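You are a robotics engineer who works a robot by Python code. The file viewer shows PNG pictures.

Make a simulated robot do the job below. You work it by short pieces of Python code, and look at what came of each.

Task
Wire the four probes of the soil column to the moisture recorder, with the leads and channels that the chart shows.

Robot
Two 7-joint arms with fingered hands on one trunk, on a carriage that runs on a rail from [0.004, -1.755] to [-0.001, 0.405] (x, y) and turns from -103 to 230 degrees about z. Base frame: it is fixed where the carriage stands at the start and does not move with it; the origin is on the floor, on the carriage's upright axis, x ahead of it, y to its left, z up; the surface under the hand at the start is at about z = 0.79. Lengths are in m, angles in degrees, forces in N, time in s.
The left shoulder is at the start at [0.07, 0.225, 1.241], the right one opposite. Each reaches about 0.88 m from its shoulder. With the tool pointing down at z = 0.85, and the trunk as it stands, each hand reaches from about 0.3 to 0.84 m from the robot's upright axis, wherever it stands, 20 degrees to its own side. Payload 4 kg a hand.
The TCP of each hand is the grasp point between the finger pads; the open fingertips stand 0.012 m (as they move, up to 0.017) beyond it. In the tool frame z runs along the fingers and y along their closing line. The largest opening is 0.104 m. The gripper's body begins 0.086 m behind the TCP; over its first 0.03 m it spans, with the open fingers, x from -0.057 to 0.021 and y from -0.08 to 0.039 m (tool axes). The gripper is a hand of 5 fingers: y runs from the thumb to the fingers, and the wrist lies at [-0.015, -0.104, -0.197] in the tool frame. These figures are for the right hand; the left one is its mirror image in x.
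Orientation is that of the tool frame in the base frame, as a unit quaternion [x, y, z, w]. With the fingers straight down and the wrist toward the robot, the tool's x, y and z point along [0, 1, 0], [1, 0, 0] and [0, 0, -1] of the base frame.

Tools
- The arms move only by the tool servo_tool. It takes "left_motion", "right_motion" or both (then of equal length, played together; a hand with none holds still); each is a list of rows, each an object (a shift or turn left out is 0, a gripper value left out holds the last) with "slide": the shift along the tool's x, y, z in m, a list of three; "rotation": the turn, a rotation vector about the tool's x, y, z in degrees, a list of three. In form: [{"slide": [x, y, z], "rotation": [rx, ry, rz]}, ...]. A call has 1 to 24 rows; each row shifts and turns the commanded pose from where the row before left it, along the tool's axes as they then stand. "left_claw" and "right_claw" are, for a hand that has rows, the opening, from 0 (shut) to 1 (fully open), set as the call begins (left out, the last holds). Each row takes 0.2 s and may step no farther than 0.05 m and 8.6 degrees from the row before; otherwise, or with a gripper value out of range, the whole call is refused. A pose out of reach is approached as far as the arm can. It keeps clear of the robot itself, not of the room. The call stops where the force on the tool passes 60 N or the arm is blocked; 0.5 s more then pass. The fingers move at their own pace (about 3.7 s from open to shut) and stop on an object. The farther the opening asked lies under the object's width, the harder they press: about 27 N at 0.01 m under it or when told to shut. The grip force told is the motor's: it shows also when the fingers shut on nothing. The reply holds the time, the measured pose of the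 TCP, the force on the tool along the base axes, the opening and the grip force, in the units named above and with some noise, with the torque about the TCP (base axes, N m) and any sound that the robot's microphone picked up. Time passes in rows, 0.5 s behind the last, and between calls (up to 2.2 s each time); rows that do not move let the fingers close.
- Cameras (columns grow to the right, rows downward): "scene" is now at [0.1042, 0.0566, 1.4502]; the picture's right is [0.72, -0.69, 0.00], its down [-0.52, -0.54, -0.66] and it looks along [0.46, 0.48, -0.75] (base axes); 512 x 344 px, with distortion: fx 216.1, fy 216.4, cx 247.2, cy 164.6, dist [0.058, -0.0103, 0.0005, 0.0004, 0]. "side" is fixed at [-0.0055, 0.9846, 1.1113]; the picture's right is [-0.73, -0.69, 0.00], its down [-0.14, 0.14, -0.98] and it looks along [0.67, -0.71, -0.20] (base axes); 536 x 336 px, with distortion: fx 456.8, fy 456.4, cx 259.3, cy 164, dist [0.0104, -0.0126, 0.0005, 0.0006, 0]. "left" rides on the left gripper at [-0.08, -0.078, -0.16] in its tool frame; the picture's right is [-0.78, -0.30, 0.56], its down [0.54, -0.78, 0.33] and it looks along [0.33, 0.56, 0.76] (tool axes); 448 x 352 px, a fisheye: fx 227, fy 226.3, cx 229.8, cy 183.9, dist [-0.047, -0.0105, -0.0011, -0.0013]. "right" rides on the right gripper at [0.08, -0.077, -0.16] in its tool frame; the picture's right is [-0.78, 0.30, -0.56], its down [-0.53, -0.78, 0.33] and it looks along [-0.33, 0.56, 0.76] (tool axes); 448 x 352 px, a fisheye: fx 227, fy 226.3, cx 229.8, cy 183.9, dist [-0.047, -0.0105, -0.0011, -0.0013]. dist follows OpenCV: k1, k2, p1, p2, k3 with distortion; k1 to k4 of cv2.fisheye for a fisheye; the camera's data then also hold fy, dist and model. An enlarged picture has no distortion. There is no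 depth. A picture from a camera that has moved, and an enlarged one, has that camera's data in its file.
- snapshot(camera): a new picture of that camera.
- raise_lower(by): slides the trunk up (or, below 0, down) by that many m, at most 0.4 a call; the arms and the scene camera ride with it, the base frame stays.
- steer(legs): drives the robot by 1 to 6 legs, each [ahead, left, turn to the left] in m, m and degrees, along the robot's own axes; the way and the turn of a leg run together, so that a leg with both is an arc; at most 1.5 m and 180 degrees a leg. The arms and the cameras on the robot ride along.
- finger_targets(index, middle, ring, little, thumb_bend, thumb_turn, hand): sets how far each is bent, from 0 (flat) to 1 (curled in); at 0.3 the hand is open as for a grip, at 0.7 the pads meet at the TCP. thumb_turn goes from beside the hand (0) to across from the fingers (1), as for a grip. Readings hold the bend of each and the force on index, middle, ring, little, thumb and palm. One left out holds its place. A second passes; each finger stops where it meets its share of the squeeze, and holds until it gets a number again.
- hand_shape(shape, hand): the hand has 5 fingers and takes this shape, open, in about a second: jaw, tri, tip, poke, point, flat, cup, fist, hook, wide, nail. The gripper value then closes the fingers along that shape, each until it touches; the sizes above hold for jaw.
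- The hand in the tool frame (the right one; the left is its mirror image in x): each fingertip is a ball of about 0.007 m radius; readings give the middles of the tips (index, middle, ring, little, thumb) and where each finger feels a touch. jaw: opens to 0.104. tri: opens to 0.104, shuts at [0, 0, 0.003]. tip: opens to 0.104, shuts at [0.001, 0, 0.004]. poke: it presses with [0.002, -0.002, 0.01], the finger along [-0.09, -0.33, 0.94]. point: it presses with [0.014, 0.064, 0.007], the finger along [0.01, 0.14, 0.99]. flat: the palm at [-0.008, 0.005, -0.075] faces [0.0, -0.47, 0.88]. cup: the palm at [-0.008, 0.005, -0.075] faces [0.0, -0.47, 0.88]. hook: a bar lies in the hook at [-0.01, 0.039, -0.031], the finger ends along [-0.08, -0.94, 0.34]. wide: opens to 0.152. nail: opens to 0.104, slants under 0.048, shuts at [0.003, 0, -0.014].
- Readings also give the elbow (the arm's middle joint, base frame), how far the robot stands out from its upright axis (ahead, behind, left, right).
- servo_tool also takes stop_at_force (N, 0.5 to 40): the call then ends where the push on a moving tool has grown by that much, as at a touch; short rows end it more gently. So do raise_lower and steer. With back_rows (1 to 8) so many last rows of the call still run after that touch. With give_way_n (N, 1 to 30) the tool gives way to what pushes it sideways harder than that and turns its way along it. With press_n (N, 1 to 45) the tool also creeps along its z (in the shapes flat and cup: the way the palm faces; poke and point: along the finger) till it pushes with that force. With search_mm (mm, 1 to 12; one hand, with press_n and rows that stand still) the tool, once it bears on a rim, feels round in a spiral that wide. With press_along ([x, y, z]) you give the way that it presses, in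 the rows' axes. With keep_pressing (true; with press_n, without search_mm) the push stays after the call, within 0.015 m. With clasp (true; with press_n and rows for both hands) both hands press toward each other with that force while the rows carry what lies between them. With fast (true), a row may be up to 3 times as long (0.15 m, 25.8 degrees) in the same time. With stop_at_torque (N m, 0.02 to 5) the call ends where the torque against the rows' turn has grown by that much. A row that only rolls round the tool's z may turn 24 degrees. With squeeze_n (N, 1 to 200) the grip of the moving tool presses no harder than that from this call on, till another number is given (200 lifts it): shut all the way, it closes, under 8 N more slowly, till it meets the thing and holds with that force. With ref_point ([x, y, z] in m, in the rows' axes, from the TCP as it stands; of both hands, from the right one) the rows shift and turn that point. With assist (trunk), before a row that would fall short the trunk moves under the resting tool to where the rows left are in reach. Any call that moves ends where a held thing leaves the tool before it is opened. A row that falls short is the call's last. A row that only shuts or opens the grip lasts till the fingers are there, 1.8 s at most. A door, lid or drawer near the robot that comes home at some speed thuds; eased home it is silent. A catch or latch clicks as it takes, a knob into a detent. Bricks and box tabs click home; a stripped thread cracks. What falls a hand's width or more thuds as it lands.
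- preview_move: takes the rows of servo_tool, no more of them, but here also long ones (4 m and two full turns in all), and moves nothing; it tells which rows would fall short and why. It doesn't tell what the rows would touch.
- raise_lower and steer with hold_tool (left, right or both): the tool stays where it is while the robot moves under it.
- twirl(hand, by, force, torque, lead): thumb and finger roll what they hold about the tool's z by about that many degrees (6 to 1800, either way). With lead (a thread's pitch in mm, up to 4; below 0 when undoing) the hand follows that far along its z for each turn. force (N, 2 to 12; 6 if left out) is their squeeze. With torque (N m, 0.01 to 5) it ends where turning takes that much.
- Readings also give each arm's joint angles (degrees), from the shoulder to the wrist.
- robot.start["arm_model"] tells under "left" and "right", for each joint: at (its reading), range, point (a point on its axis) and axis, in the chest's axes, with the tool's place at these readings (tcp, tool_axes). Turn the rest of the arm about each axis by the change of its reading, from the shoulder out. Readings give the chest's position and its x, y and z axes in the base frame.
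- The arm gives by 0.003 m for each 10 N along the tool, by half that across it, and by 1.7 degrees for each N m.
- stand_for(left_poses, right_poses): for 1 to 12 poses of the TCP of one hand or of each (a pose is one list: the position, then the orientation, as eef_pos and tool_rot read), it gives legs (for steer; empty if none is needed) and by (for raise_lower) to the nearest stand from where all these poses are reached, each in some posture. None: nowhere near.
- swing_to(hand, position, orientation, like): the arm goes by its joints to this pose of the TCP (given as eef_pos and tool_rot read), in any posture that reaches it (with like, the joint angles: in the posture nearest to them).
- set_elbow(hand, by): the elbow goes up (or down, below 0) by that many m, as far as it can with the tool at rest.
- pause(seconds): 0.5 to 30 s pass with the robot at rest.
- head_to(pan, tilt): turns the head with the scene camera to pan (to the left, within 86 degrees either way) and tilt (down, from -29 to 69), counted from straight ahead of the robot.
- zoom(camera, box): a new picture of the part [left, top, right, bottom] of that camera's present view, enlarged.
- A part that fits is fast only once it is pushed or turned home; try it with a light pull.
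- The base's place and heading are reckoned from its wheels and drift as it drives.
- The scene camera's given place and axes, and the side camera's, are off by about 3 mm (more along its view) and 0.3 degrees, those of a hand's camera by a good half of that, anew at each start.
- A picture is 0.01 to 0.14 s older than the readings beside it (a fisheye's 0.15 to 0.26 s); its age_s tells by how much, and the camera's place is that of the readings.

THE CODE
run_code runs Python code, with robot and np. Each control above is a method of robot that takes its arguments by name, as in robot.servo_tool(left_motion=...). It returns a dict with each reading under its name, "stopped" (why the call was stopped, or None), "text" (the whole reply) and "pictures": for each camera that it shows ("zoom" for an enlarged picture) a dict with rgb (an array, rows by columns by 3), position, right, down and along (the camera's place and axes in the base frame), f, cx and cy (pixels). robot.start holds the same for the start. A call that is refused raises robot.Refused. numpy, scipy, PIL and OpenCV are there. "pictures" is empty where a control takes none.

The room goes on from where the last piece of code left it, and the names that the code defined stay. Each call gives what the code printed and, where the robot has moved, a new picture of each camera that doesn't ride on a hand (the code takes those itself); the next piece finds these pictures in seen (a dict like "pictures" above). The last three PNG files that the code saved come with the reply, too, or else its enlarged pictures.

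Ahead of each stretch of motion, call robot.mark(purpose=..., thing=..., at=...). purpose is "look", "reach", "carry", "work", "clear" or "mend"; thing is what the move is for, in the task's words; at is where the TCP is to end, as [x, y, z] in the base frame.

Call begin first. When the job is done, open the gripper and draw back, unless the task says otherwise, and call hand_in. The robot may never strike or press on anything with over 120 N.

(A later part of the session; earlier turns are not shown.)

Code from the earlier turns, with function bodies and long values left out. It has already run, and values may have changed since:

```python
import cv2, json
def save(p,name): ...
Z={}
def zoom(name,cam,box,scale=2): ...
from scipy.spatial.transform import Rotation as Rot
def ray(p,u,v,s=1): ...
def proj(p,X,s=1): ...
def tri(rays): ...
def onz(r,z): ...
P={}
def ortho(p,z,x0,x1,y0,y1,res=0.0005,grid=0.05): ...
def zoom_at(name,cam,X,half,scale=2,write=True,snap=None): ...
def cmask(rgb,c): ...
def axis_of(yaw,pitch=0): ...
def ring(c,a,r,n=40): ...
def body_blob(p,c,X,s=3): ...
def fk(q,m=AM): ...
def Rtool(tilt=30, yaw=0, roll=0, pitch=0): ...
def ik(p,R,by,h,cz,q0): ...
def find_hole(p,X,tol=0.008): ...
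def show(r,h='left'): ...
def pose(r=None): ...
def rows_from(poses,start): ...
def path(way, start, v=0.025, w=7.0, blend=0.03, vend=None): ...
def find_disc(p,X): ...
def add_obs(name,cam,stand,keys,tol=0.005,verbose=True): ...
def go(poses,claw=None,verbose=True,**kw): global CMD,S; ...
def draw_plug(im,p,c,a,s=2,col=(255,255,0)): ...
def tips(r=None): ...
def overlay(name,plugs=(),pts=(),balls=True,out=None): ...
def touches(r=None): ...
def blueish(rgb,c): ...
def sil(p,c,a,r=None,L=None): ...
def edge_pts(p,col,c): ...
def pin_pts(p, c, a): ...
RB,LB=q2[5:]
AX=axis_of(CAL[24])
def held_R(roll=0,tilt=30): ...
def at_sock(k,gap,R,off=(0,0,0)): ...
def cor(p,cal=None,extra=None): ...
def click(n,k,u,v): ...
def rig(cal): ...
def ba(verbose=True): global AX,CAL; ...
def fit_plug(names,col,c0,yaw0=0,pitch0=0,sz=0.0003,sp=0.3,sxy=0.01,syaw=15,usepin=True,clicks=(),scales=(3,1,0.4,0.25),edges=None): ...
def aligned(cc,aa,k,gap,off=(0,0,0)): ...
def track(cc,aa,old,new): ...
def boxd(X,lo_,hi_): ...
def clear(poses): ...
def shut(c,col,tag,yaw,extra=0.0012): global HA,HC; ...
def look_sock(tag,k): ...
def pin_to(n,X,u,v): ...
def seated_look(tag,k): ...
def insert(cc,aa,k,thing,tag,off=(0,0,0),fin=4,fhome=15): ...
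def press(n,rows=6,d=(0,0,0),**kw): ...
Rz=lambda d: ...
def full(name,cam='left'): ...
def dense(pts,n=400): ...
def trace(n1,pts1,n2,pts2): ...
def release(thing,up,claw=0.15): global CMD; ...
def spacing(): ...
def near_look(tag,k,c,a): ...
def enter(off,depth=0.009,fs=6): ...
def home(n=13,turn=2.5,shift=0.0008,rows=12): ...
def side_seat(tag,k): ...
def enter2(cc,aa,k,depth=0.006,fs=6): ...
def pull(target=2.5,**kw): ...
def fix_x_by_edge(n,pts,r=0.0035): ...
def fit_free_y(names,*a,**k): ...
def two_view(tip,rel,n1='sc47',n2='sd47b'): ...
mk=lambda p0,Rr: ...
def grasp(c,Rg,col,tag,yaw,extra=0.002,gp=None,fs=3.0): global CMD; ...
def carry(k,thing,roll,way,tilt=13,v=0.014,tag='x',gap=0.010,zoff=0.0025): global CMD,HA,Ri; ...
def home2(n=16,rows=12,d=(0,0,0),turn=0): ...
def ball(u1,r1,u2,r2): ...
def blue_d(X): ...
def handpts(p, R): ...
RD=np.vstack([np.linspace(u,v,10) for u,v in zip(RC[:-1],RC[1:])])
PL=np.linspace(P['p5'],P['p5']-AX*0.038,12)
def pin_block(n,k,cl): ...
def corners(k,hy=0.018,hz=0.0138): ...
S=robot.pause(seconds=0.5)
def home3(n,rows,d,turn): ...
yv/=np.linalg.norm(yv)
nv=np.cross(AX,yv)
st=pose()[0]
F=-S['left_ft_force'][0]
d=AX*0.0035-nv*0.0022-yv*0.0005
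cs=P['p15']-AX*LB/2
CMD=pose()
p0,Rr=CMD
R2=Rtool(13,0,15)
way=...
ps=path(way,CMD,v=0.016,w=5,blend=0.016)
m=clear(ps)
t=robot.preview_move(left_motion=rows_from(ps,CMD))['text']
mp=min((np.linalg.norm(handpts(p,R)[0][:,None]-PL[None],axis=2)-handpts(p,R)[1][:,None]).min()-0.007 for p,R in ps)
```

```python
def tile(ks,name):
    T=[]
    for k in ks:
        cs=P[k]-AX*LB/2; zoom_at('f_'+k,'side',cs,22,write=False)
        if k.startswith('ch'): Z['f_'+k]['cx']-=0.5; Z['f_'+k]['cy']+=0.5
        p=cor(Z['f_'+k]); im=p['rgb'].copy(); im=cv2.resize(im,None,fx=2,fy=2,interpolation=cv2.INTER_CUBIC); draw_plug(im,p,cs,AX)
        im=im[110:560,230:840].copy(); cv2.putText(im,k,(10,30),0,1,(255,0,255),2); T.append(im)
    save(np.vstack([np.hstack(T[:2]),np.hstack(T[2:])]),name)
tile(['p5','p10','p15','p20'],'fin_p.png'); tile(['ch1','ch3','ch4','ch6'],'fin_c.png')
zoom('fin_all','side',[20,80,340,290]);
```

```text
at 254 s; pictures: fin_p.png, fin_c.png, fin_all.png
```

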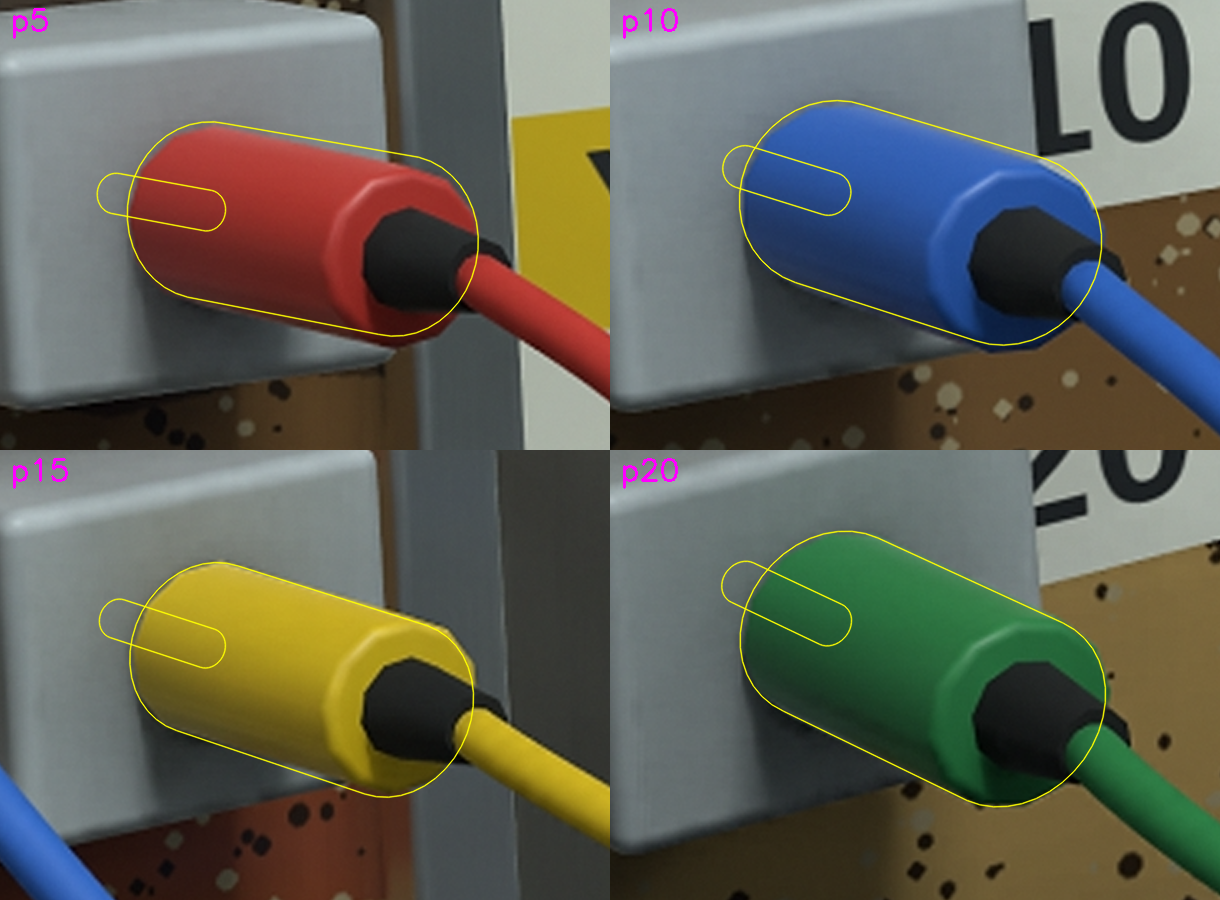

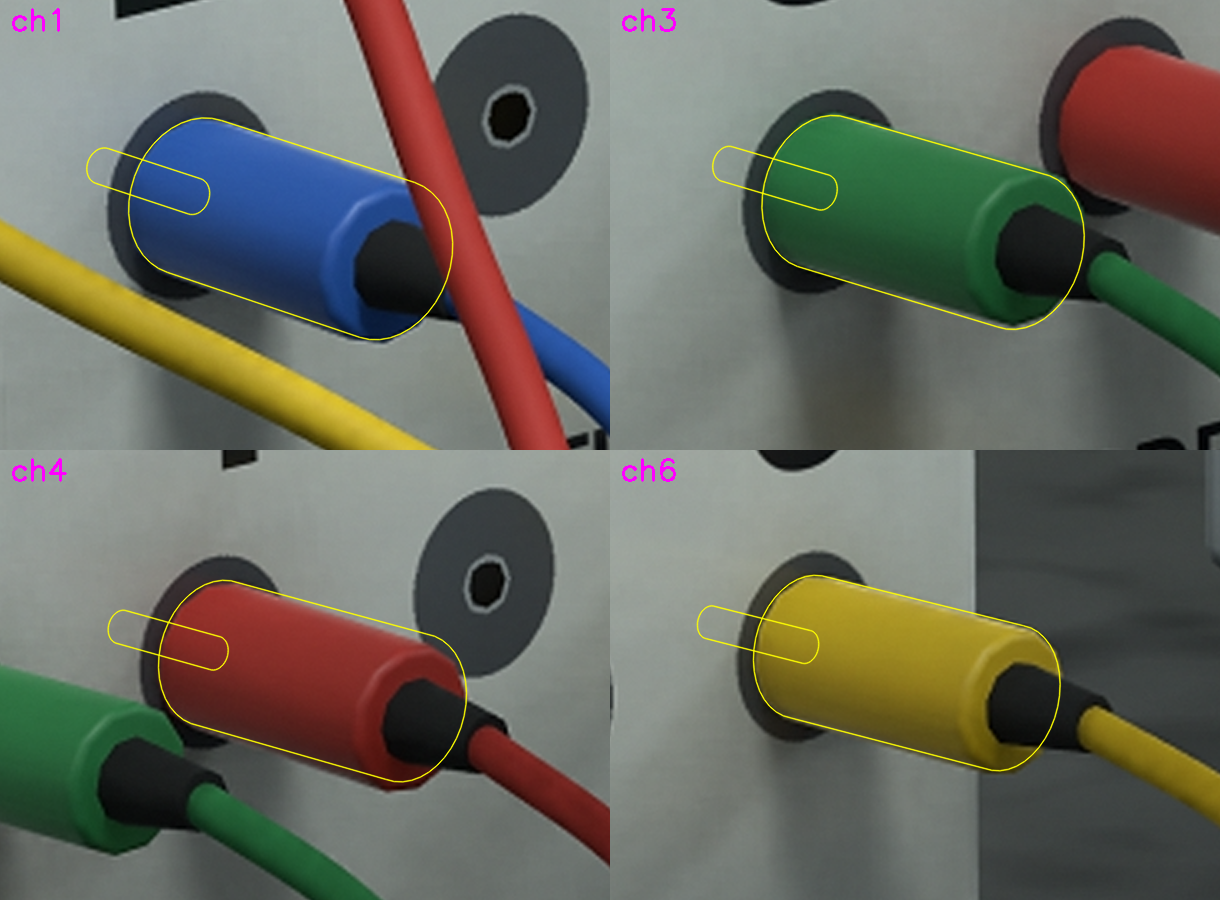

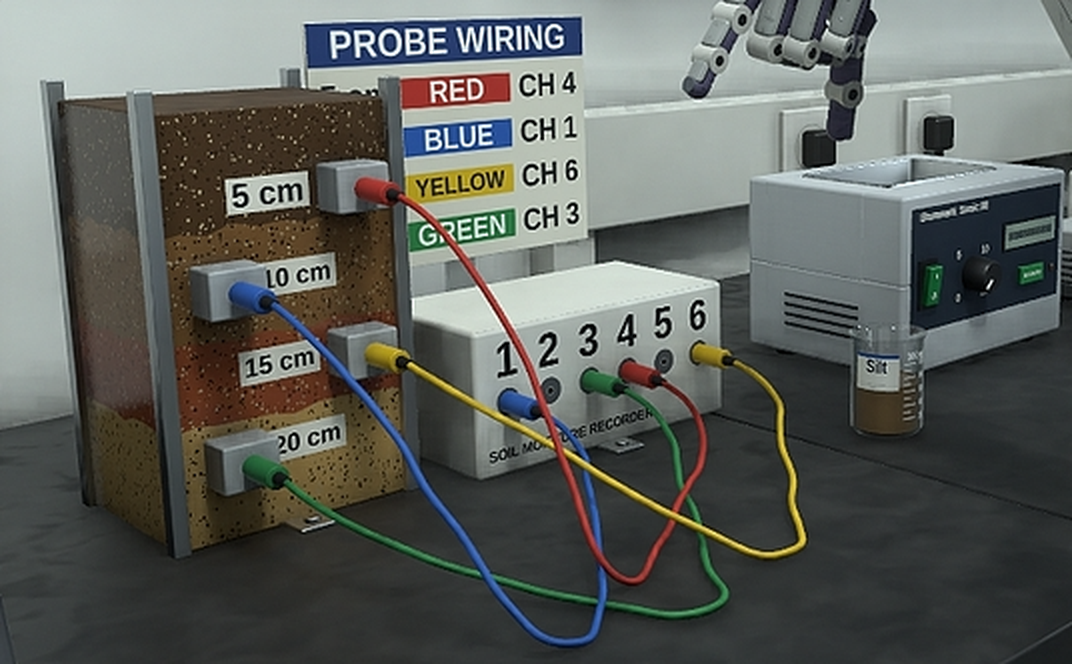

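Request:
hand_in()

```text
Handed in.
```

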